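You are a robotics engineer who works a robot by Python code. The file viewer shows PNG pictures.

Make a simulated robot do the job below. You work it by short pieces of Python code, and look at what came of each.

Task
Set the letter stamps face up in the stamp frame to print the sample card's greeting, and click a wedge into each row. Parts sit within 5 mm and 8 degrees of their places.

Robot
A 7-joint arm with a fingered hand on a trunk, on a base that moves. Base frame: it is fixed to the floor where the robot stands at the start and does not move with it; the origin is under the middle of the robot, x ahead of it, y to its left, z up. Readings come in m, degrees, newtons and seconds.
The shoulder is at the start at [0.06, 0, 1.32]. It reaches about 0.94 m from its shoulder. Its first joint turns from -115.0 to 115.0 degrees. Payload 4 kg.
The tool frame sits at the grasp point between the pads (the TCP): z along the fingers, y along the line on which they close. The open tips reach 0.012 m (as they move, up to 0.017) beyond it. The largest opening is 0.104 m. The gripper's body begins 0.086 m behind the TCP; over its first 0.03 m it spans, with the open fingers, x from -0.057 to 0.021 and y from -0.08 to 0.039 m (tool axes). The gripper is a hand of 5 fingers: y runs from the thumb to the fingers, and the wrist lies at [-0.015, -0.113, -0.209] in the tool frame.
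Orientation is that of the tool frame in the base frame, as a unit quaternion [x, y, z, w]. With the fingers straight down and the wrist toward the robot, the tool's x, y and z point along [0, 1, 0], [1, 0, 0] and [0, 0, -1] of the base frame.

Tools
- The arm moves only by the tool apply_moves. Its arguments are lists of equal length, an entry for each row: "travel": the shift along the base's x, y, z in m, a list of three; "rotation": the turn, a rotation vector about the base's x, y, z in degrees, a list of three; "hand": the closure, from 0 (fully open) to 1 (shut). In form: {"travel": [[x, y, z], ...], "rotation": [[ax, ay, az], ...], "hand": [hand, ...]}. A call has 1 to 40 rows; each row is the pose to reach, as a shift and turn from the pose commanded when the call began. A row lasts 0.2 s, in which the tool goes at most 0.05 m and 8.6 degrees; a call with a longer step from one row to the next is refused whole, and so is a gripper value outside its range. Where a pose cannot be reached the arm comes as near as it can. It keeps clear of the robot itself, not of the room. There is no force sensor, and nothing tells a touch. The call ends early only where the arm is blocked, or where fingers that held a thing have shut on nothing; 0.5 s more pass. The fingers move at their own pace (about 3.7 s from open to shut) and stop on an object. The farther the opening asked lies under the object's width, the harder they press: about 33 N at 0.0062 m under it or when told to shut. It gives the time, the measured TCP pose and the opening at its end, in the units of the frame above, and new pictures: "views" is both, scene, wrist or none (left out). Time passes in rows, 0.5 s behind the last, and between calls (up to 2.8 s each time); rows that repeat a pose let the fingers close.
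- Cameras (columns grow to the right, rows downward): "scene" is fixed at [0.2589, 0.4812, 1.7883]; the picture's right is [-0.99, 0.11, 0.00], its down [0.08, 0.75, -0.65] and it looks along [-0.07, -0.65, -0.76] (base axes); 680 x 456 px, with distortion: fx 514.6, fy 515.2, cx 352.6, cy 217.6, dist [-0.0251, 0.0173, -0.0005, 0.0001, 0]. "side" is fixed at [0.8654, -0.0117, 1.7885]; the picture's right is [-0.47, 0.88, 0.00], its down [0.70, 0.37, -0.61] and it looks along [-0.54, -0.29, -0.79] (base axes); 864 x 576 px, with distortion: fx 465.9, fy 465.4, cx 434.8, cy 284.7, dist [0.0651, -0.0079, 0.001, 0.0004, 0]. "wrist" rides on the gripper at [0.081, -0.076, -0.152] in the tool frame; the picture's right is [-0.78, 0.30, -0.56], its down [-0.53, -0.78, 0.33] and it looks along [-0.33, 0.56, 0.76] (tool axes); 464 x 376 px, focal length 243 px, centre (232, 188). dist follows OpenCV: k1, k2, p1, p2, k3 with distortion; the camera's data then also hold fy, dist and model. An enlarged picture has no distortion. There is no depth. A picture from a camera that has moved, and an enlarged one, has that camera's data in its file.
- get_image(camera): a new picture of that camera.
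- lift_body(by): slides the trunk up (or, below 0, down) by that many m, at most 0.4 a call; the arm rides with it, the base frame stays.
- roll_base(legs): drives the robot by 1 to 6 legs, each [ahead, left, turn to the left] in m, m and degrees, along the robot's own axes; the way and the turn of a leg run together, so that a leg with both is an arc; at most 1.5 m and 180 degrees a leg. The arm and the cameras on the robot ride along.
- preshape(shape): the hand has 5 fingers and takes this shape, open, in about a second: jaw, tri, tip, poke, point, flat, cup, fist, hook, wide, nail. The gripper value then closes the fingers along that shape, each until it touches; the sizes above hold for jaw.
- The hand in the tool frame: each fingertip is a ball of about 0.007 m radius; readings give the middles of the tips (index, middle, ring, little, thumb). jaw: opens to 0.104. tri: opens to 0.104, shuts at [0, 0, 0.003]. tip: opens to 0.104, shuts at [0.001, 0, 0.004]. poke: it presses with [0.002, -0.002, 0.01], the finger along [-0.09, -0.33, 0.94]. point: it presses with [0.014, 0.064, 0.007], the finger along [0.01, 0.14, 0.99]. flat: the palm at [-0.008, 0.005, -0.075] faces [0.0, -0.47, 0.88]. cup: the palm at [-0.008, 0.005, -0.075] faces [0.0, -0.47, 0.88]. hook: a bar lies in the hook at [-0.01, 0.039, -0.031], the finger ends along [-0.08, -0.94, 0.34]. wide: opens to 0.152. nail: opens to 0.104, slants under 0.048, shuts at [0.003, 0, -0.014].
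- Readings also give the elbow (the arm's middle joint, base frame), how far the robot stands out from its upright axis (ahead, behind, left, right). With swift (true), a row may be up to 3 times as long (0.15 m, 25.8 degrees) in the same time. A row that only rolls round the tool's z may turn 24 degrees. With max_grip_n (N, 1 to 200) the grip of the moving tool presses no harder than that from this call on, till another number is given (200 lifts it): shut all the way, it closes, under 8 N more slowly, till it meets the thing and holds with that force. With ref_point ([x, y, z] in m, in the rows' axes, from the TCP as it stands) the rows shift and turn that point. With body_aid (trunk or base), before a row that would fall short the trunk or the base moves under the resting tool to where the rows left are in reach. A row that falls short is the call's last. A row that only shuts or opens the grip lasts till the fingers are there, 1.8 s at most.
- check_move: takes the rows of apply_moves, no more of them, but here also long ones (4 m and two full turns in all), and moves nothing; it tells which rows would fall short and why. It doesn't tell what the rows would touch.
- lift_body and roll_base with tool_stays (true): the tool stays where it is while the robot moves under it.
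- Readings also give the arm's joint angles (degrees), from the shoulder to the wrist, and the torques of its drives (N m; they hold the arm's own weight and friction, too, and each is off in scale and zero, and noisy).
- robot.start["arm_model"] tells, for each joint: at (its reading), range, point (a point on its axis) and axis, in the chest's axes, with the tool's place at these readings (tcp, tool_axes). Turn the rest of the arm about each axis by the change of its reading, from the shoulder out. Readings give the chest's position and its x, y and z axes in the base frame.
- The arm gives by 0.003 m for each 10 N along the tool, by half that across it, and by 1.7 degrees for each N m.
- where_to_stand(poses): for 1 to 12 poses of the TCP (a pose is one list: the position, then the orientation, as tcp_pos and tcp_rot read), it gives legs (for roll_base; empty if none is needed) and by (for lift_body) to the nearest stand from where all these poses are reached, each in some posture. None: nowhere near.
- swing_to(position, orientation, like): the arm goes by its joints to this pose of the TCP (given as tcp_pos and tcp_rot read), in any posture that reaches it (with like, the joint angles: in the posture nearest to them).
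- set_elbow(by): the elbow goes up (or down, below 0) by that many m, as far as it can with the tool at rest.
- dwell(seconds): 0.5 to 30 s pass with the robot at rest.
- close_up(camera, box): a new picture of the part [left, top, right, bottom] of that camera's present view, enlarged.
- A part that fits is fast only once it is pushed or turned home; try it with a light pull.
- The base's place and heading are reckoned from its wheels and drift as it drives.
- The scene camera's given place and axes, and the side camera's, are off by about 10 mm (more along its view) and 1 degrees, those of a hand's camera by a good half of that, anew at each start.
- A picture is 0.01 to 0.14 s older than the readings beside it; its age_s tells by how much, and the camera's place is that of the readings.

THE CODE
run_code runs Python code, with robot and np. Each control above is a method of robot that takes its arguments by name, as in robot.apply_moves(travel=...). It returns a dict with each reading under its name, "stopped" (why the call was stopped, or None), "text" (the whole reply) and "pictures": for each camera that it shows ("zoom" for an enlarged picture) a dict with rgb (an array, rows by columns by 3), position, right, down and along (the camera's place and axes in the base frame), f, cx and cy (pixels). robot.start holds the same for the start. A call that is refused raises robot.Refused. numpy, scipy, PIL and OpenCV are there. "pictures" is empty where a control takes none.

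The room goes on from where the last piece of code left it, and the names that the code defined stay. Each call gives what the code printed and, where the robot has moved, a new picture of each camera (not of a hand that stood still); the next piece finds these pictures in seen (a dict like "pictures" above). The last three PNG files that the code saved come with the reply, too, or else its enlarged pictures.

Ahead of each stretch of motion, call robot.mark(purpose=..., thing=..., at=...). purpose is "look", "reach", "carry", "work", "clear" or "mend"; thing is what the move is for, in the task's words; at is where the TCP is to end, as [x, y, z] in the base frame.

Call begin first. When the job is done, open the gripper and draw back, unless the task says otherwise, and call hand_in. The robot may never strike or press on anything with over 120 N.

Request:
begin()

```text
The code runs in /workdir/runs/start0.
t: 0.0
tcp_pos: [0.1916, -0.2755, 1.0524]
tcp_rot: [0.707, 0.707, 0.002, 0.0]
opening: 0.1036
shape: jaw
fingertips: [[0.006, 0.0581, 0.0037], [-0.0112, 0.0587, 0.0046], [-0.0278, 0.0591, -0.0003], [-0.0426, 0.0575, -0.019], [0.0004, -0.0587, 0.0017]]
joint angles: [102.6, 37.7, 17.7, 130.1, -113.7, -28.9, 28.3]
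joint torques: [-0.24, -13.04, 2.03, -1.9, 0.02, -0.75, -0.06]
elbow: [0.0116, -0.2107, 1.5961]
trunk travel left (down, up): [-0.9, 0.09]
robot x, y, heading: [-0.0, 0.0007, -0.0]
stands out: [0.276, 0.276, 0.276, 0.345]
chest position: [0.0001, -0.0, 1.3201]
chest axes: [[1.0, 0.0, 0.0], [0.0, 1.0, 0.0006], [0.0, -0.0006, 1.0]]
at 0 s; pictures: scene, wrist, side
```

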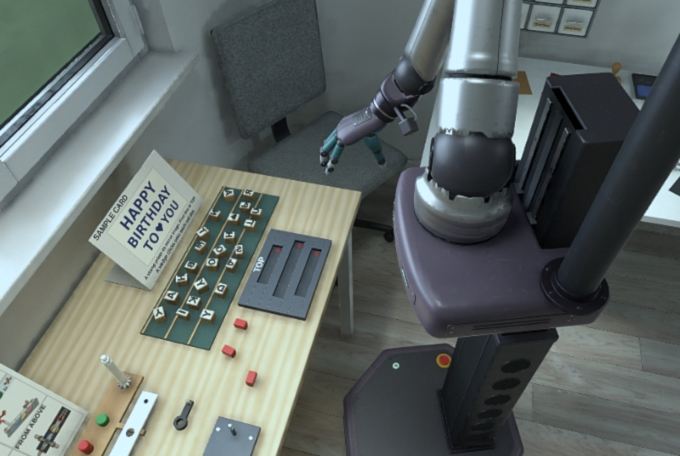

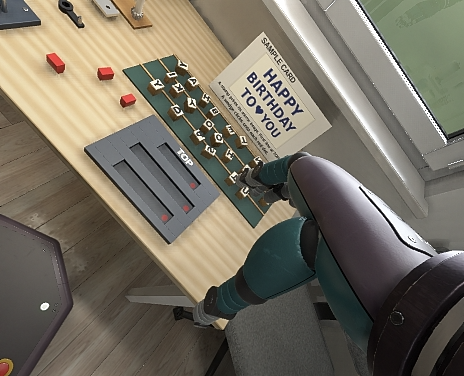

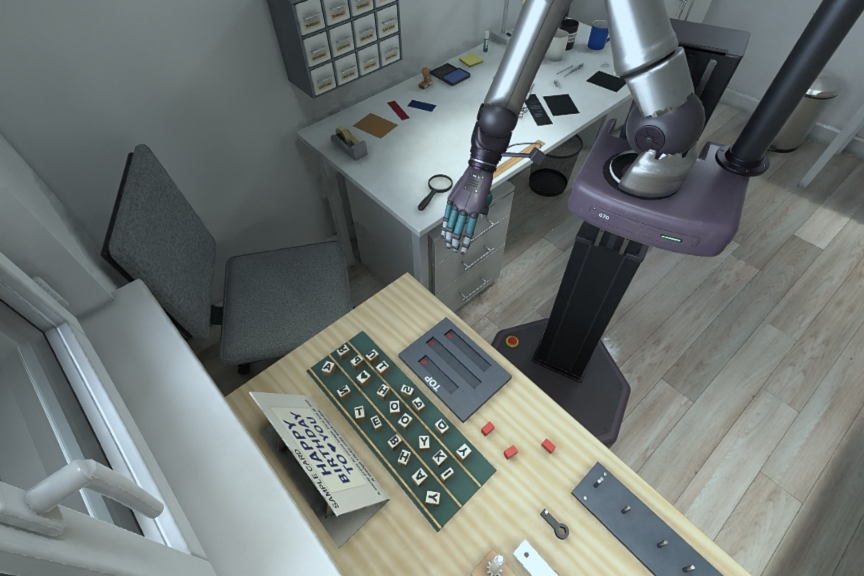

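```python
from PIL import Image
import cv2, json
print(robot.start.keys())
print(robot.start['text'])
print(robot.start['arm_model'])
for k,v in robot.start['pictures'].items():
    print(k,{a:(b if a!='rgb' else b.shape) for a,b in v.items()})
def save(p,name):
    Image.fromarray(p['rgb'] if isinstance(p,dict) else p).save(name)
r=robot.close_up(camera='scene',box=[80,140,220,300]); z1=r['pictures']['zoom']; save(z1,'a.png'); print(z1['rgb'].shape)
r=robot.close_up(camera='side',box=[295,320,505,540]); z2=r['pictures']['zoom']; save(z2,'b.png'); print(z2['rgb'].shape)
r=robot.close_up(camera='side',box=[390,305,570,470]); z3=r['pictures']['zoom']; save(z3,'c.png')
print({a:(b if a!='rgb' else b.shape) for a,b in z3.items()})
```

```text
dict_keys(['stopped', 'text', 't', 'tcp_pos', 'tcp_rot', 'opening', 'shape', 'fingertips', 'joint angles', 'joint torques', 'elbow', 'trunk travel left (down, up)', 'robot x, y, heading', 'stands out', 'chest position', 'chest axes', 'pictures', 'arm_model'])
t: 0.0
tcp_pos: [0.1916, -0.2755, 1.0524]
tcp_rot: [0.707, 0.707, 0.002, 0.0]
opening: 0.1036
shape: jaw
fingertips: [[0.006, 0.0581, 0.0037], [-0.0112, 0.0587, 0.0046], [-0.0278, 0.0591, -0.0003], [-0.0426, 0.0575, -0.019], [0.0004, -0.0587, 0.0017]]
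joint angles: [102.6, 37.7, 17.7, 130.1, -113.7, -28.9, 28.3]
joint torques: [-0.24, -13.04, 2.03, -1.9, 0.02, -0.75, -0.06]
elbow: [0.0116, -0.2107, 1.5961]
trunk travel left (down, up): [-0.9, 0.09]
robot x, y, heading: [-0.0, 0.0007, -0.0]
stands out: [0.276, 0.276, 0.276, 0.345]
chest position: [0.0001, -0.0, 1.3201]
chest axes: [[1.0, 0.0, 0.0], [0.0, 1.0, 0.0006], [0.0, -0.0006, 1.0]]
{'at': [102.64, 37.69, 17.68, 130.08, -113.7, -28.94, 28.29], 'range': [[-112.0, 112.0], [-18.0, 155.0], [-147.0, 147.0], [2.0, 152.0], [-164.0, 164.0], [-115.0, 115.0], [-172.0, 172.0]], 'point': [[0.06, 0.0008, -0.0999], [0.06, 0.0008, 0.0001], [0.046, -0.0618, 0.0832], [0.0132, -0.2078, 0.2772], [0.0341, -0.2336, 0.1703], [0.0785, -0.2884, -0.0571], [0.1207, -0.2884, -0.113]], 'axis': [[0.0, -0.0006, -1.0], [0.9758, -0.2188, 0.0001], [-0.1337, -0.596, 0.7918], [0.9823, 0.0262, 0.1856], [0.1866, -0.2302, -0.9551], [-0.3785, 0.8802, -0.2862], [0.6019, -0.0008, -0.7985]], 'slides': [False, False, False, False, False, False, False], 'tcp': [0.192, -0.2736, -0.2663], 'tool_axes': [[0.0, 1.0, -0.001], [1.0, 0.0, 0.0001], [0.0001, -0.001, -1.0]]}
scene {'position': array([0.2589, 0.4812, 1.7883]), 'right': array([-0.9943,  0.1069,  0.    ]), 'down': array([ 0.0809,  0.7529, -0.6531]), 'along': array([-0.0698, -0.6493, -0.7573]), 'f': 514.6, 'cx': 352.6, 'cy': 217.6, 'fy': 515.2, 'dist': array([-0.0251,  0.0173, -0.0005,  0.0001,  0.    ]), 'model': 'radial', 'age_s': 0.128, 'rgb': (456, 680, 3)}
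wrist {'position': array([ 0.1148, -0.1929,  1.2047]), 'right': array([ 0.296 , -0.7765,  0.5564]), 'down': array([-0.7777, -0.534 , -0.3315]), 'along': array([ 0.5545, -0.3347, -0.7619]), 'f': 242.7, 'cx': 232.0, 'cy': 188.0, 'age_s': 0.024, 'rgb': (376, 464, 3)}
side {'position': array([ 0.8654, -0.0117,  1.7885]), 'right': array([-0.473 ,  0.8811,  0.    ]), 'down': array([ 0.6978,  0.3746, -0.6105]), 'along': array([-0.5379, -0.2887, -0.792 ]), 'f': 465.9, 'cx': 434.8, 'cy': 284.7, 'fy': 465.4, 'dist': array([ 0.0651, -0.0079,  0.001 ,  0.0004,  0.    ]), 'model': 'radial', 'age_s': 0.12, 'rgb': (576, 864, 3)}
(455, 680, 3)
(576, 864, 3)
{'position': array([ 0.8654, -0.0117,  1.7885]), 'right': array([-0.473 ,  0.8811,  0.    ]), 'down': array([ 0.6978,  0.3746, -0.6105]), 'along': array([-0.5379, -0.2887, -0.792 ]), 'f': 1643.8, 'cx': 273.7, 'cy': -71.2, 'age_s': 0.12, 'rgb': (576, 864, 3)}
at 0 s; pictures: a.png, b.png, c.png
```

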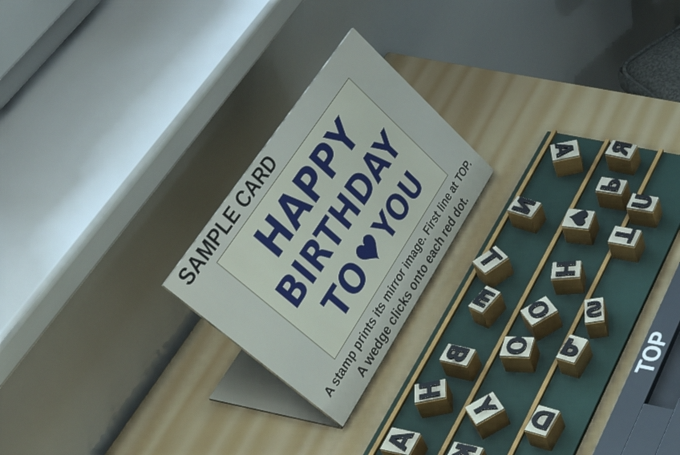

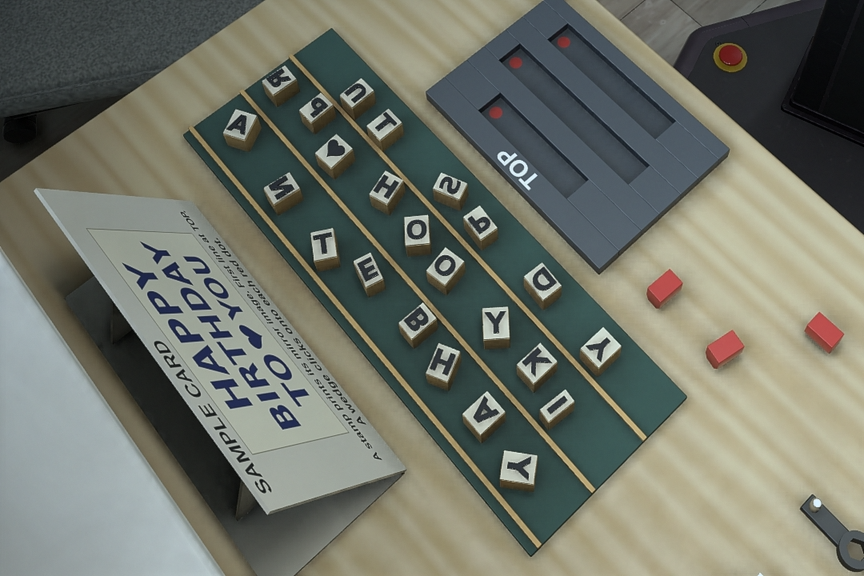

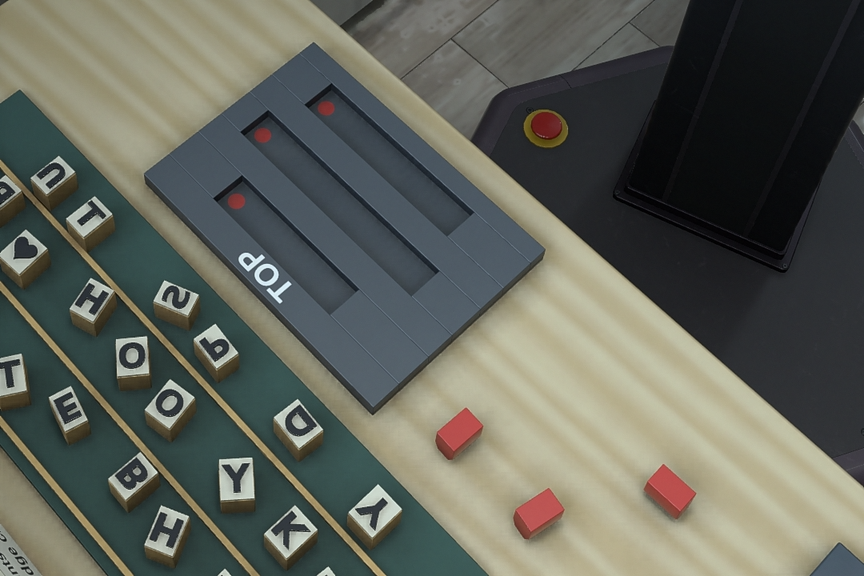

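```python
def cu(cam,box):
    return robot.close_up(camera=cam,box=box)['pictures']['zoom']
zs_fr=cu('scene',[225,220,375,320]); save(zs_fr,'a.png')
zs_st=cu('scene',[100,180,350,355]); save(zs_st,'b.png')
zw=cu('wrist',[70,110,230,250]); save(zw,'c.png')
for z in (zs_fr,zs_st,zw): print({a:(b if a!='rgb' else b.shape) for a,b in z.items()})
```

```text
{'position': array([0.2589, 0.4812, 1.7883]), 'right': array([-0.9943,  0.1069,  0.    ]), 'down': array([ 0.0809,  0.7529, -0.6531]), 'along': array([-0.0698, -0.6493, -0.7573]), 'f': 2326.9, 'cx': 578.5, 'cy': -9.6, 'age_s': 0.128, 'rgb': (455, 680, 3)}
{'position': array([0.2589, 0.4812, 1.7883]), 'right': array([-0.9943,  0.1069,  0.    ]), 'down': array([ 0.0809,  0.7529, -0.6531]), 'along': array([-0.0698, -0.6493, -0.7573]), 'f': 1332.7, 'cx': 672.6, 'cy': 97.5, 'age_s': 0.128, 'rgb': (455, 680, 3)}
{'position': array([ 0.1148, -0.1929,  1.2047]), 'right': array([ 0.296 , -0.7765,  0.5564]), 'down': array([-0.7777, -0.534 , -0.3315]), 'along': array([ 0.5545, -0.3347, -0.7619]), 'f': 651.9, 'cx': 452.2, 'cy': 209.5, 'age_s': 0.024, 'rgb': (376, 464, 3)}
at 0 s; pictures: a.png, b.png, c.png
```

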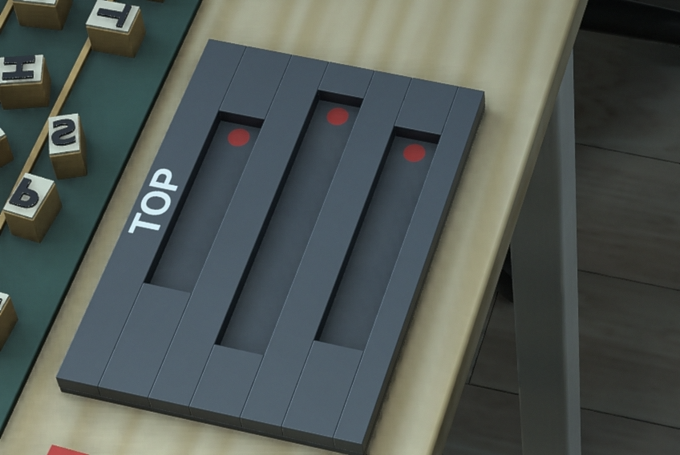

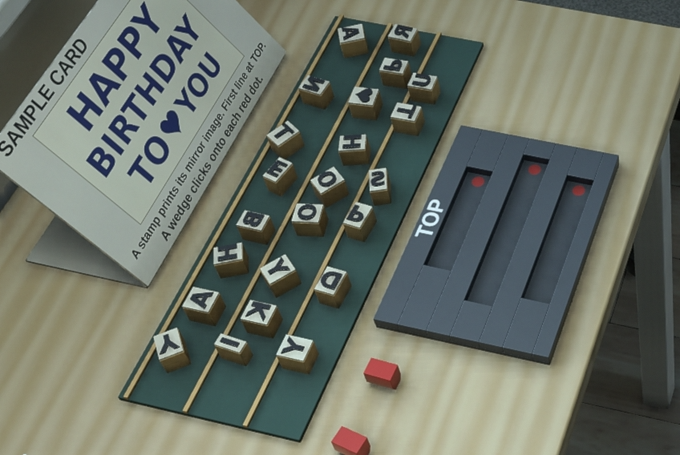

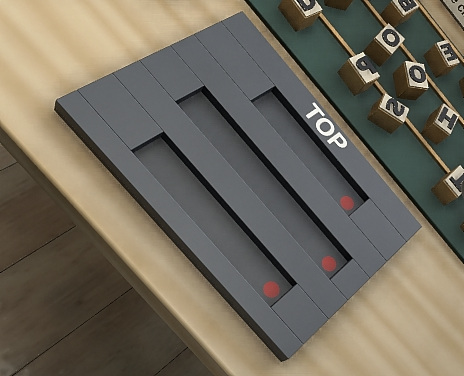

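```python
from scipy.spatial.transform import Rotation as Rot
from scipy.optimize import least_squares
np.set_printoptions(precision=4,suppress=True,linewidth=150)
def camR(c):
    M=np.array([c['right'],c['down'],c['along']],float).T
    u,s,vt=np.linalg.svd(M); return u@vt
def ray(c,uv):
    uv=np.array(uv,float)
    if 'dist' in c:
        K=np.array([[c['f'],0,c['cx']],[0,c['fy'],c['cy']],[0,0,1]])
        x,y=cv2.undistortPoints(uv.reshape(1,1,2),K,np.array(c['dist'])).ravel()
    else:
        x,y=(uv[0]-c['cx'])/c['f'],(uv[1]-c['cy'])/c['f']
    d=camR(c)@np.array([x,y,1]); return np.array(c['position'],float),d/np.linalg.norm(d)
def tri(obs):
    A=np.zeros((3,3));b=np.zeros(3);rs=[ray(c,uv) for c,uv in obs]
    for o,d in rs:
        P=np.eye(3)-np.outer(d,d);A+=P;b+=P@o
    X=np.linalg.solve(A,b)
    return X,[np.linalg.norm(np.cross(X-o,d)) for o,d in rs]
def onz(c,uv,z):
    o,d=ray(c,uv); return o+d*(z-o[2])/d[2]
def proj(c,X):
    X=np.atleast_2d(X); p=(X-c['position'])@camR(c); x=p[:,0]/p[:,2];y=p[:,1]/p[:,2]
    if 'dist' in c:
        k1,k2,p1,p2,k3=c['dist'];r2=x*x+y*y;s=1+k1*r2+k2*r2**2+k3*r2**3
        x,y=x*s+2*p1*x*y+p2*(r2+2*x*x),y*s+p1*(r2+2*y*y)+2*p2*x*y
    return np.stack([c['f']*x+c['cx'],c.get('fy',c['f'])*y+c['cy']],1)
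pts={'FR_far_right':[(210,40),(145,175),(421,226)],'FR_near_right':[(485,91),(315,43),(287,358)],'FR_far_left':[(57,377),(373,406),(243,12)],'FR_near_left':[(363,445),(544,250),(55,101)],
'dot1':[(238.5,138),(236.5,201),(347,203)],'dot2':[(338,116.5),(263,135),(329,264)],'dot3':[(414,153),(326.5,108),(271.5,289.5)]}
for k,(a,b,c) in pts.items():
    print(k,tri([(zs_fr,a),(z3,b),(zw,c)]), tri([(zs_fr,a),(z3,b)])[0],tri([(z3,b),(zw,c)])[0])
```

```text
FR_far_right (array([ 0.3933, -0.3662,  0.7688]), [np.float64(0.019231750185060723), np.float64(0.014053051974063074), np.float64(0.006689841476175516)]) [ 0.3872 -0.3788  0.7494] [ 0.4042 -0.3642  0.7613]
FR_near_right (array([ 0.2413, -0.3101,  0.7733]), [np.float64(0.018565164768806347), np.float64(0.01266788454452557), np.float64(0.0071837727822536826)]) [ 0.2324 -0.3206  0.7555] [ 0.2505 -0.3081  0.7652]
FR_far_left (array([ 0.4693, -0.1539,  0.7693]), [np.float64(0.01734954893407976), np.float64(0.015102401531678777), np.float64(0.004493243054302188)]) [ 0.4661 -0.1584  0.7559] [ 0.4805 -0.1493  0.7619]
FR_near_left (array([ 0.3174, -0.0986,  0.7711]), [np.float64(0.016802264926777763), np.float64(0.01363900968027061), np.float64(0.005631857905061967)]) [ 0.3118 -0.102   0.7581] [ 0.3269 -0.094   0.7629]
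dot1 (array([ 0.3779, -0.3019,  0.761 ]), [np.float64(0.01790449266920005), np.float64(0.013560342879873517), np.float64(0.005884143872296914)]) [ 0.3722 -0.3117  0.7433] [ 0.3881 -0.2995  0.7534]
dot2 (array([ 0.3229, -0.3102,  0.7621]), [np.float64(0.01801099810297537), np.float64(0.013109113134588903), np.float64(0.006367933056562791)]) [ 0.3159 -0.3204  0.7441] [ 0.3327 -0.3081  0.7544]
dot3 (array([ 0.2823, -0.28  ,  0.7634]), [np.float64(0.017565442262735553), np.float64(0.012699993879439929), np.float64(0.006338623426347698)]) [ 0.2747 -0.2889  0.7464] [ 0.2915 -0.2778  0.7557]
at 0 s; pictures: none, as the robot has not moved
```

```python
import time, pickle
SZ={'scene':(680,456),'side':(864,576),'wrist':(464,376)}
F0={k:v['f'] for k,v in robot.start['pictures'].items()}
def mosaic(cam,box,mag=6):
    W,H=SZ[cam]; w,h=W/mag,H/mag
    l,t,r,b=box
    nx=max(1,int(np.ceil((r-l-w)/(w*0.93)))+1); ny=max(1,int(np.ceil((b-t-h)/(h*0.93)))+1)
    xs=np.linspace(l,r-w,nx) if nx>1 else [(l+r-w)/2]; ys=np.linspace(t,b-h,ny) if ny>1 else [(t+b-h)/2]
    tiles=[]
    for y in ys:
        for x in xs:
            x=float(np.clip(x,0,W-w));y=float(np.clip(y,0,H-h))
            tiles.append(cu(cam,[x,y,x+w,y+h]))
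    f=F0[cam]*mag
    x0=min(-z['cx']/z['f'] for z in tiles);x1=max((z['rgb'].shape[1]-z['cx'])/z['f'] for z in tiles)
    y0=min(-z['cy']/z['f'] for z in tiles);y1=max((z['rgb'].shape[0]-z['cy'])/z['f'] for z in tiles)
    cx,cy=-x0*f,-y0*f; OW,OH=int((x1-x0)*f),int((y1-y0)*f)
    acc=np.zeros((OH,OW,3),np.float32);wt=np.zeros((OH,OW),np.float32)
    for z in tiles:
        s=f/z['f']; M=np.array([[s,0,cx-s*z['cx']],[0,s,cy-s*z['cy']]])
        hh,ww=z['rgb'].shape[:2]
        m=np.minimum.outer(np.minimum(np.arange(hh),np.arange(hh)[::-1]),np.minimum(np.arange(ww),np.arange(ww)[::-1])).clip(0,15).astype(np.float32)
        mw=cv2.warpAffine(m,M,(OW,OH))
        acc+=cv2.warpAffine(z['rgb'].astype(np.float32),M,(OW,OH),flags=cv2.INTER_CUBIC,borderMode=cv2.BORDER_REPLICATE)*mw[...,None];wt+=mw
    out={k:tiles[0][k] for k in ('position','right','down','along')}
    out.update(f=f,cx=cx,cy=cy,rgb=(acc/np.maximum(wt,1e-6)[...,None]).clip(0,255).astype(np.uint8),cam=cam)
    return out
t0=time.time()
M_side=mosaic('side',[290,305,570,540]); print(time.time()-t0)
M_scene=mosaic('scene',[130,175,340,395]); print(time.time()-t0)
M_w0=mosaic('wrist',[35,40,290,255]); print(time.time()-t0)
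save(M_side,'a.png');save(M_scene,'b.png');save(M_w0,'c.png')
print(M_side['rgb'].shape,M_scene['rgb'].shape,M_w0['rgb'].shape)
```

```text
12.836728811264038
19.638257026672363
27.56731128692627
(1389, 1672, 3) (1326, 1271, 3) (1289, 1530, 3)
at 0 s; pictures: a.png, b.png, c.png
```

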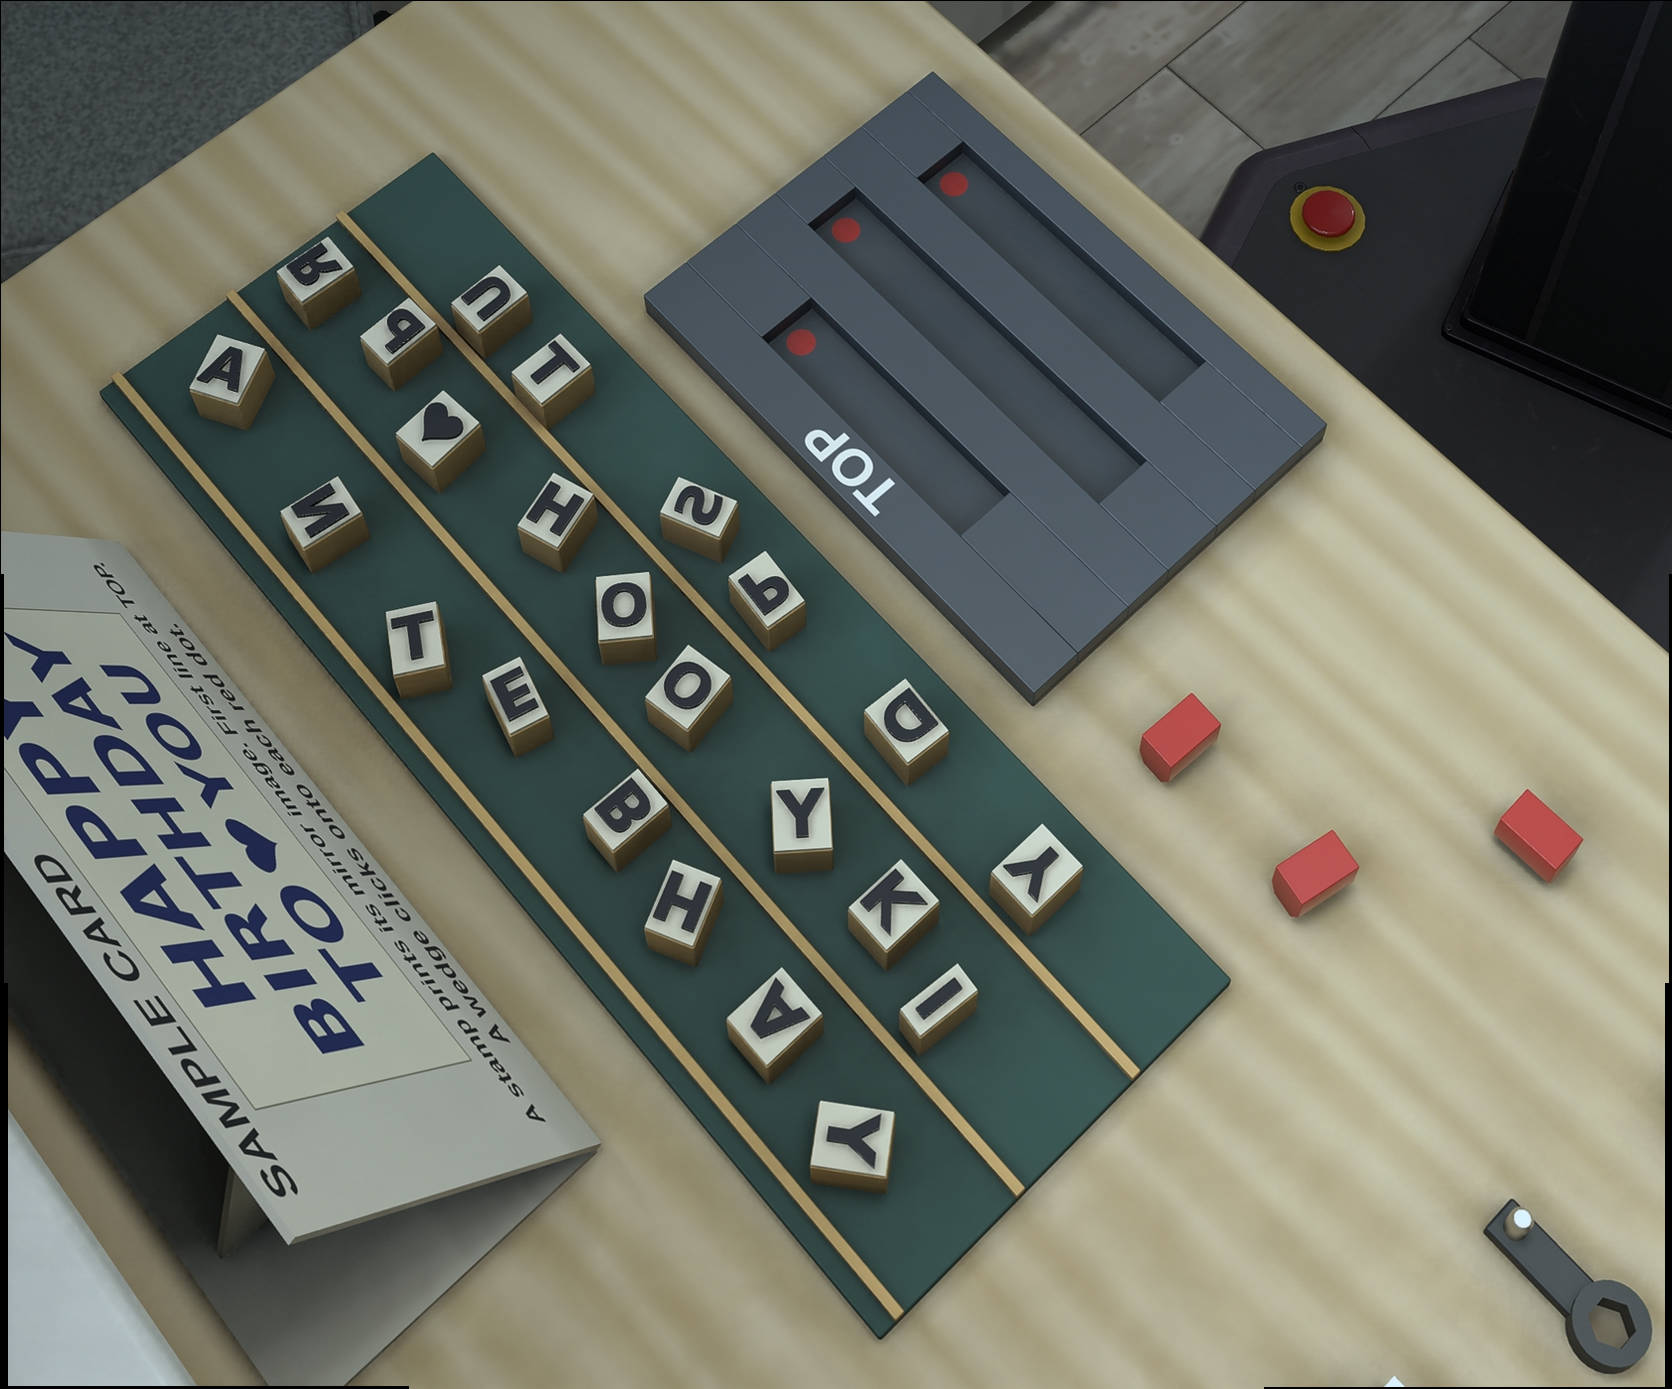

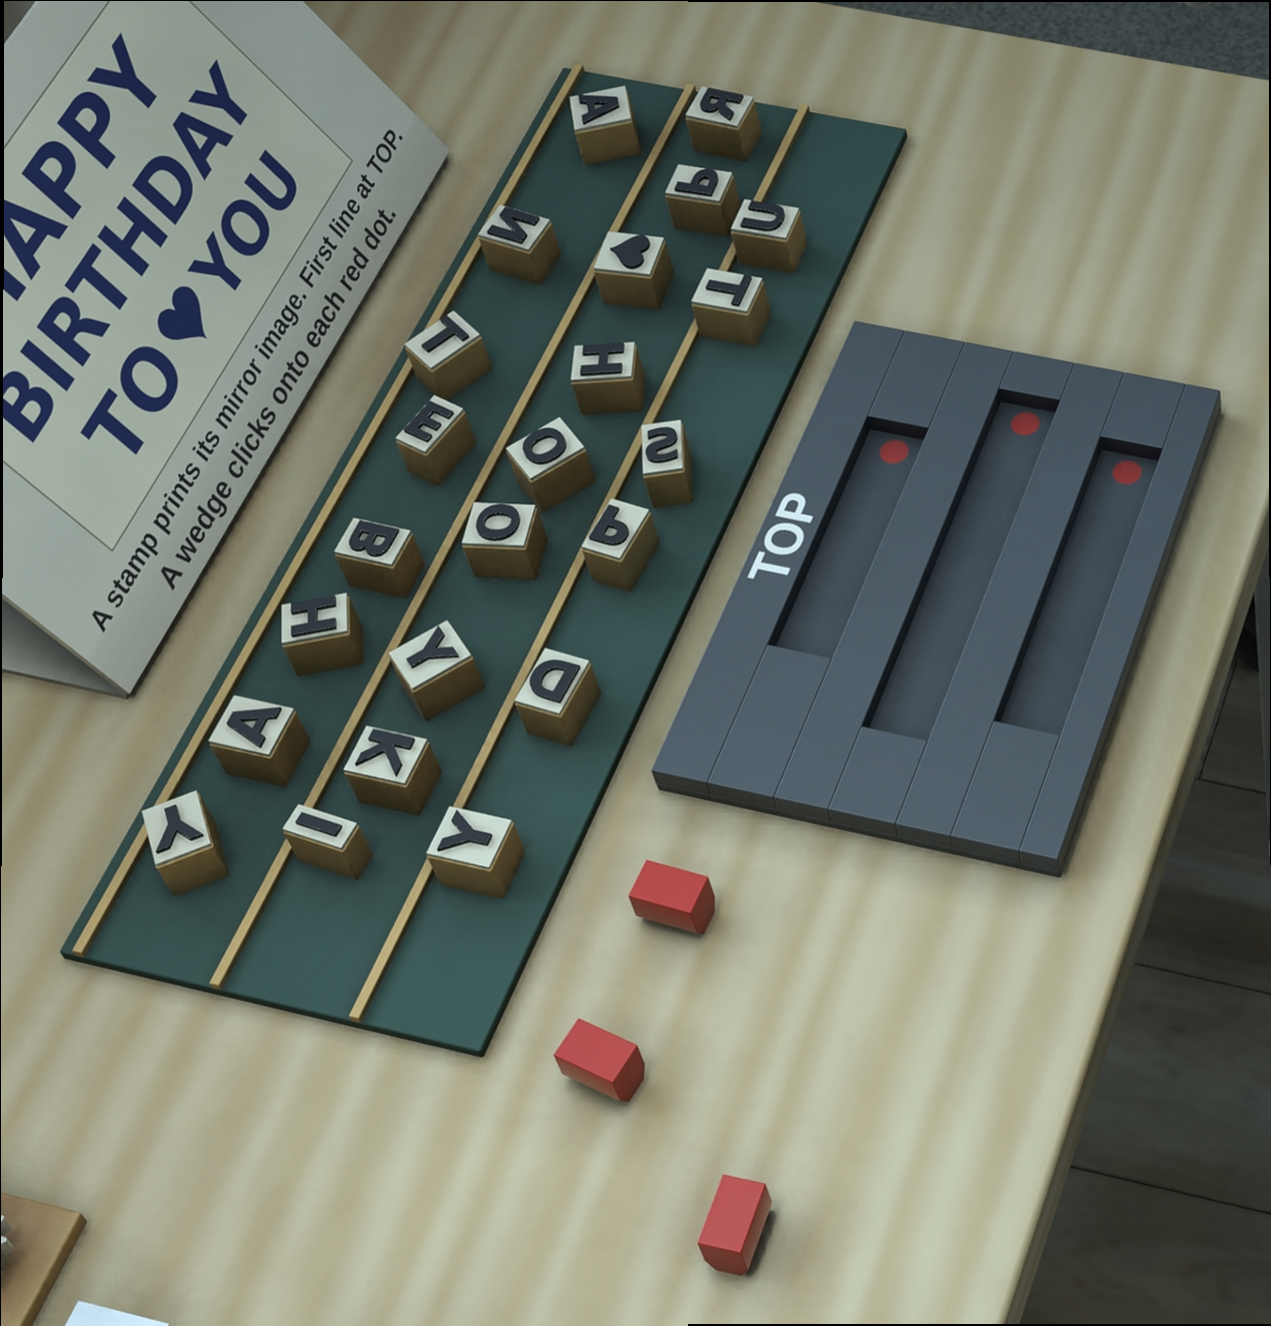

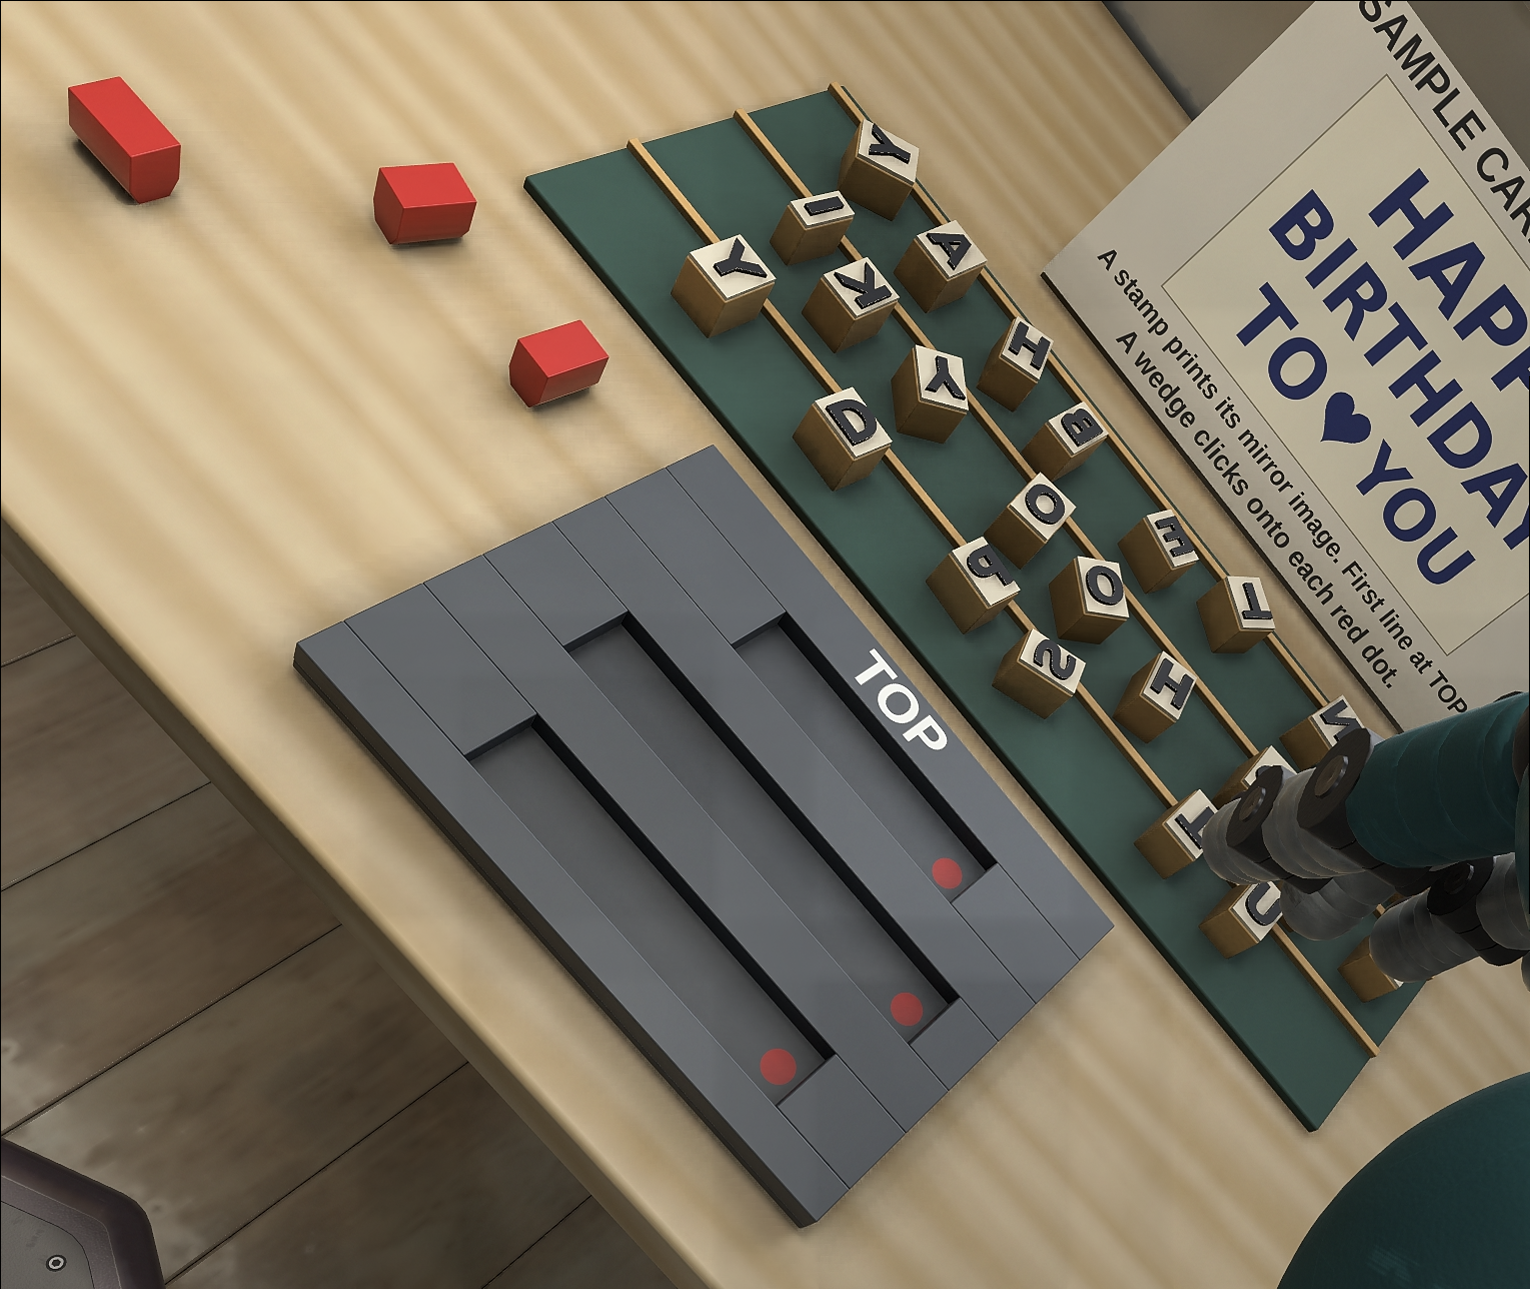

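```python
OBS={ # side, scene, wrist
'F_fr':[(644,296),(855,322),(1114,926)],'F_nr':[(933,71),(1221,391),(816,1222)],'F_fl':[(1034,693),(652,772),(714,445)],'F_nl':[(1327,425),(1060,859),(298,643)],
'd1':[(801,342.5),(894,452),(947,873)],'d2':[(846,230),(1025,424),(906,1009)],'d3':[(954,184),(1127,472.5),(778,1066.5)],
'S1_fr':[(762,337),(868,416),(998,864)],'S1_nr':[(811,298),(928,427),(955,903)],'S1_fl':[(963,535),(767,645),(785,612)],'S1_nl':[(1009,493),(829,657),(731,645)],
'S2_fr':[(808,225),(999,389),(960,996)],'S2_nr':[(855,187),(1059,400),(910,1044)],'S2_fl':[(1101,503),(862,727),(628,611)],'S2_nl':[(1146,461),(925,740),(564,648)],
'S3_fr':[(918,179),(1101,437),(835,1055)],'S3_nr':[(964,142),(1162,448),(779,1106)],'S3_fl':[(1161,402),(994,721),(537,714)],'S3_nl':[(1205,361),(1058,734),(464,756)],
'M_nl':[(1231,980),(482,1052),(526,178)],'M_nr':[(433,152),(907,129),(1317,1130)],'M_fl':[(881,1336),(61,953),None],'M_fr':[(100,390),(563,68),None],
'W3a':[(1528,790),(723,1175),(180,146)],'W3b':[(1583,837),(741,1253),(68,87)],
}
del OBS['W3a'];del OBS['W3b']
def adj(c,p):
    Rm=Rot.from_rotvec(p[3:6]).as_matrix()@camR(c)
    o=dict(c);o.update(position=np.array(c['position'])+p[:3],right=Rm[:,0],down=Rm[:,1],along=Rm[:,2]);return o
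cams0=[M_side,M_scene,M_w0]
names=list(OBS)
X0=np.array([tri([(c,u) for c,u in zip(cams0,OBS[n]) if u])[0] for n in names])
top=[i for i,n in enumerate(names) if n[0] in 'FS']
def res(p):
    cs=[adj(c,p[6*i:6*i+6]) for i,c in enumerate(cams0)];X=p[18:].reshape(-1,3);r=[]
    for j,c in enumerate(cs):
        idx=[i for i,n in enumerate(names) if OBS[n][j]]
        r.append((proj(c,X[idx])-np.array([OBS[names[i]][j] for i in idx])).ravel()/0.7)
        s=0.55 if j==2 else 1
        r.append(p[6*j:6*j+3]/(0.008*s));r.append(p[6*j+3:6*j+6]/(np.radians(0.7)*s))
    r.append((X[top,2]-X[top,2].mean())/0.0001)
    return np.concatenate(r)
s=least_squares(res,np.r_[np.zeros(18),X0.ravel()],x_scale=0.01)
print(s.cost,len(s.fun));P=s.x[:18].reshape(3,6);print(P[:,:3],np.degrees(P[:,3:]))
X=dict(zip(names,s.x[18:].reshape(-1,3)))
C_side,C_scene,C_w0=[adj(c,P[i]) for i,c in enumerate(cams0)]
ctr=np.mean([X[k] for k in('F_fr','F_nr','F_fl','F_nl')],0)
u=(X['F_fr']+X['F_nr']-X['F_fl']-X['F_nl']);u/=np.linalg.norm(u);v=np.cross([0,0,1],u)
print(ctr,np.degrees(np.arctan2(v[1],v[0])))
for n in names: print(n,X[n],np.round(1000*np.array([(X[n]-ctr)@u,(X[n]-ctr)@v,X[n][2]-ctr[2]]),1))
```

```text
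59.57442461619611 168
[[-0.003  -0.0077 -0.0082]
 [ 0.0042  0.0108  0.0004]
 [-0.0004 -0.0009  0.0024]] [[-0.1946 -0.1691 -0.2455]
 [ 0.1309 -0.964   0.5185]
 [-0.2064 -0.2377  0.1818]]
[ 0.3689 -0.2336  0.7643] -19.600947951719682
F_fr [ 0.4075 -0.3689  0.7643] [114.4  81.7  -0. ]
F_nr [ 0.2535 -0.314   0.7643] [114.4 -81.7   0. ]
F_fl [ 0.4842 -0.1533  0.7642] [-114.4   81.7   -0. ]
F_nl [ 0.3303 -0.0985  0.7643] [-114.4  -81.7    0. ]
d1 [ 0.392  -0.3038  0.7548] [58.4 45.4 -9.5]
d2 [ 0.3367 -0.3125  0.7548] [85.1 -3.9 -9.5]
d3 [ 0.2952 -0.2825  0.7548] [ 70.7 -53.   -9.5]
S1_fr [ 0.4016 -0.3168  0.7643] [67.4 58.7  0. ]
S1_nr [ 0.3769 -0.3082  0.7643] [67.6 32.5  0.1]
S1_fl [ 0.4407 -0.2058  0.7643] [-50.4  58.3   0.1]
S1_nl [ 0.4162 -0.1974  0.7643] [-50.1  32.4   0. ]
S2_fr [ 0.3468 -0.3252  0.7643] [93.7  9.9  0. ]
S2_nr [ 0.3215 -0.3165  0.7643] [ 93.9 -16.9   0. ]
S2_fl [ 0.4035 -0.164   0.7643] [-77.2   9.3   0.1]
S2_nl [ 0.3787 -0.1556  0.7643] [-76.8 -16.9  -0. ]
S3_fr [ 0.3048 -0.2951  0.7642] [ 79.4 -39.7  -0. ]
S3_nr [ 0.28   -0.2864  0.7643] [ 79.5 -66.    0.1]
S3_fl [ 0.3526 -0.1612  0.7643] [-62.8 -39.7   0. ]
S3_nl [ 0.3276 -0.1525  0.7643] [-62.6 -66.2   0. ]
M_nl [ 0.5424 -0.0472  0.7545] [-233.9  100.9   -9.8]
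M_nr [ 0.3856 -0.4884  0.7553] [234.4 101.3  -9. ]
M_fl [ 0.7017 -0.1038  0.7553] [-234.  270.   -9.]
M_fr [ 0.5449 -0.5441  0.7573] [233.4 270.   -6.9]
at 0 s; pictures: none, as the robot has not moved
```

```python
RF=np.array([u,v,[0,0,1]]).T;RF[2,:2]=0;RF[:,0]/=np.linalg.norm(RF[:,0]);RF[:,1]=np.cross([0,0,1],RF[:,0]); OF=ctr.copy()
def tolocal(c,RF,OF):
    o=dict(c);Rm=RF.T@camR(c);o.update(position=1000*RF.T@(np.array(c['position'])-OF),right=Rm[:,0],down=Rm[:,1],along=Rm[:,2]);return o
L_side,L_scene,L_w0=[tolocal(c,RF,OF) for c in (C_side,C_scene,C_w0)]
def rect(c,u0,u1,v0,v1,w,s=3):
    U,V=np.meshgrid(np.arange(u0,u1,1/s),np.arange(v1,v0,-1/s))
    q=proj(c,np.stack([U.ravel(),V.ravel(),np.full(U.size,w)],1)).astype(np.float32)
    return cv2.remap(c['rgb'],q[:,0].reshape(U.shape),q[:,1].reshape(U.shape),cv2.INTER_CUBIC)
print(tri([(L_side,(1082,867)),(L_scene,(496,868)),(L_w0,(687,256))]))
print(tri([(L_side,(1031,912)),(L_scene,(427,853)),(L_w0,(738,234))]))
wtop=tri([(L_side,(1082,867)),(L_scene,(496,868)),(L_w0,(687,256))])[0][2]
im=rect(L_side,-240,250,95,275,wtop,3.5)
save(im,'a.png')
```

```text
(array([-174.386 ,  117.282 ,   13.4163]), [np.float64(0.9250990178739397), np.float64(1.1521703020450638), np.float64(0.6706893093208514)])
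(array([-174.7385,  142.8654,   15.5297]), [np.float64(0.8042638602406369), np.float64(0.22345236122075693), np.float64(0.8294143061871533)])
at 0 s; pictures: a.png
```

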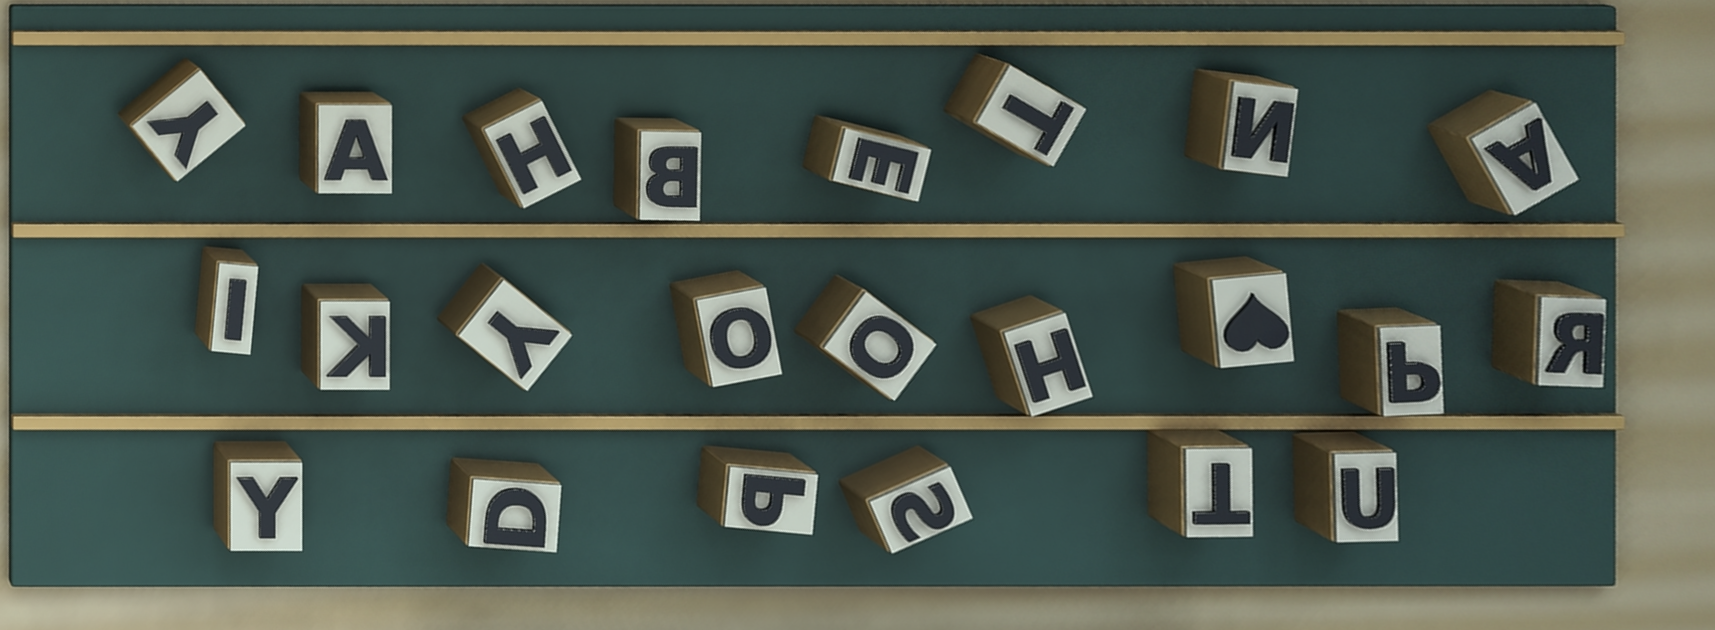

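```python
from scipy.ndimage import map_coordinates, gaussian_filter
raw={'Y1':([(202,72),(245,125),(177,181),(133,127)],128.5),'A1':([(318,104),(392,104),(392,193),(318,193)],0),'H1':([(481,129),(539,101),(581,179),(523,208)],28),
'B':([(640,130),(701,131),(700,220),(639,219)],-.5),'E':([(845,127),(931,146),(919,201),(832,182)],77.5),'T1':([(1009,66),(1086,110),(1053,166),(976,121)],-120),
'N':([(1233,80),(1298,88),(1287,177),(1222,169)],-7),'A2':([(1470,140),(1534,102),(1579,178),(1513,215)],-150),'I':([(217,263),(258,265),(251,354),(211,351)],-4),
'K':([(318,300),(390,300),(390,389),(318,389)],0),'Y2':([(504,279),(572,334),(528,390),(458,335)],-128.5),'O1':([(694,300),(765,287),(781,374),(710,387)],10),
'O2':([(864,289),(936,343),(894,401),(822,348)],53),'H2':([(1002,332),(1062,310),(1093,394),(1032,416)],20),'V':([(1211,279),(1286,273),(1294,361),(1219,368)],185),
'P1':([(1379,326),(1441,323),(1445,413),(1383,416)],182),'R':([(1540,296),(1606,299),(1604,387),(1537,384)],-2),'Y3':([(230,461),(302,461),(302,550),(230,550)],0),
'D':([(472,479),(561,485),(556,553),(468,546)],-94),'P2':([(729,466),(817,473),(812,535),(724,528)],85),'S':([(866,500),(947,463),(973,517),(892,554)],114.5),
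'T2':([(1185,448),(1251,447),(1253,536),(1187,537)],181),'U':([(1335,453),(1396,451),(1398,540),(1337,542)],1.5)}
def R2(th):
    c,s=np.cos(np.radians(th)),np.sin(np.radians(th));return np.array([[c,-s,0],[s,c,0],[0,0,1]])
ST={}
for k,(cs,th) in raw.items():
    q=np.array([[-240+x/3.5,275-y/3.5,0] for x,y in cs]);c=q.mean(0);l=(q-c)@R2(th)
    ST[k]=np.array([c[0],c[1],th,2*np.abs(l[:,0]).mean()])
def imgf(c):
    if '_f' not in c: c['_f']=gaussian_filter(c['rgb'].astype(np.float32),(0.6,0.6,0))
    return c['_f']
def edge_pts(c,A,B,n=6,rng=3.0,t0=0.12,t1=0.88,pol=0,minmag=3,avg=2):
    # edge points found along the normal of the projected segment
    a,b=proj(c,np.array([A,B]));d=b-a;Ln=np.linalg.norm(d)
    if Ln<4: return np.zeros((0,2))
    d/=Ln;nn=np.array([d[1],-d[0]]);im=imgf(c);out=[];ss=np.arange(-rng-1,rng+1.01,0.25)
    for t in np.linspace(t0,t1,n):
        p=a+(b-a)*t
        if not(8<p[0]<im.shape[1]-8 and 8<p[1]<im.shape[0]-8): continue
        g=p[None,None]+ss[:,None,None]*nn+np.arange(-avg,avg+1)[None,:,None]*d
        pr=np.stack([map_coordinates(im[...,k],[g[...,1],g[...,0]],order=1).mean(1) for k in range(3)],1)
        gr=(pr[4:]-pr[:-4]);m=np.linalg.norm(gr,axis=1) if pol==0 else pol*gr.sum(1)/1.7
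        i=np.argmax(m)
        if i<2 or i>len(m)-3 or m[i]<minmag: continue
        den=m[i-2]-2*m[i]+m[i+2];o=ss[i+2]+(0.25*(m[i-2]-m[i+2])/den if den<0 else 0)
        out.append(p+o*nn)
    return np.array(out).reshape(-1,2)
def line_res(c,A,B,pts):
    a,b=proj(c,np.array([A,B]));d=b-a;d/=np.linalg.norm(d);return (pts-a)@np.array([d[1],-d[0]])
def rectc(cx,cy,th,w,l,z):
    return np.array([[-w/2,-l/2,0],[w/2,-l/2,0],[w/2,l/2,0],[-w/2,l/2,0]])@R2(th).T+[cx,cy,z]
def crop(c,Xc,half,scale,segs=(),pts=(),col=(255,0,255)):
    p=proj(c,Xc)[0];x0,y0=p-half
    Mx=np.array([[scale,0,-x0*scale],[0,scale,-y0*scale]]);n=int(2*half*scale)
    im=cv2.warpAffine(c['rgb'],Mx,(n,n),flags=cv2.INTER_CUBIC)
    for A,B in segs:
        a,b=(proj(c,np.array([A,B]))-[x0,y0])*scale*16
        cv2.line(im,tuple(int(x) for x in a),tuple(int(x) for x in b),col,1,cv2.LINE_AA,4)
    for q in pts:
        a=(proj(c,q)[0]-[x0,y0])*scale*16;cv2.circle(im,tuple(int(x) for x in a),32,(0,255,0),-1,cv2.LINE_AA,4)
    return im
def loop(q): return [(q[i],q[(i+1)%len(q)]) for i in range(len(q))]
s_=ST['Y3']
save(np.hstack([crop(c,[s_[0],s_[1],3],65,4) for c in (L_side,L_scene,L_w0)]),'a.png')
Wc=[tri([(L_side,a),(L_scene,b),(L_w0,c)])[0] for a,b,c in [((1180,730),(672,885),(563,348)),((1316,867),(597,1051),(427,185)),((1538,832),(733,1214),(124,116))]]
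print(Wc)
save(np.vstack([np.hstack([crop(c,Wc[i]-[0,0,8],65,4) for c in (L_side,L_scene,L_w0)]) for i in (0,2)]),'b.png')
```

```text
[array([-162.4559,   53.303 ,    6.8702]), array([-230.2761,   54.0183,    6.4324]), array([-275.7621,  -15.0149,    5.8046])]
at 0 s; pictures: a.png, b.png
```

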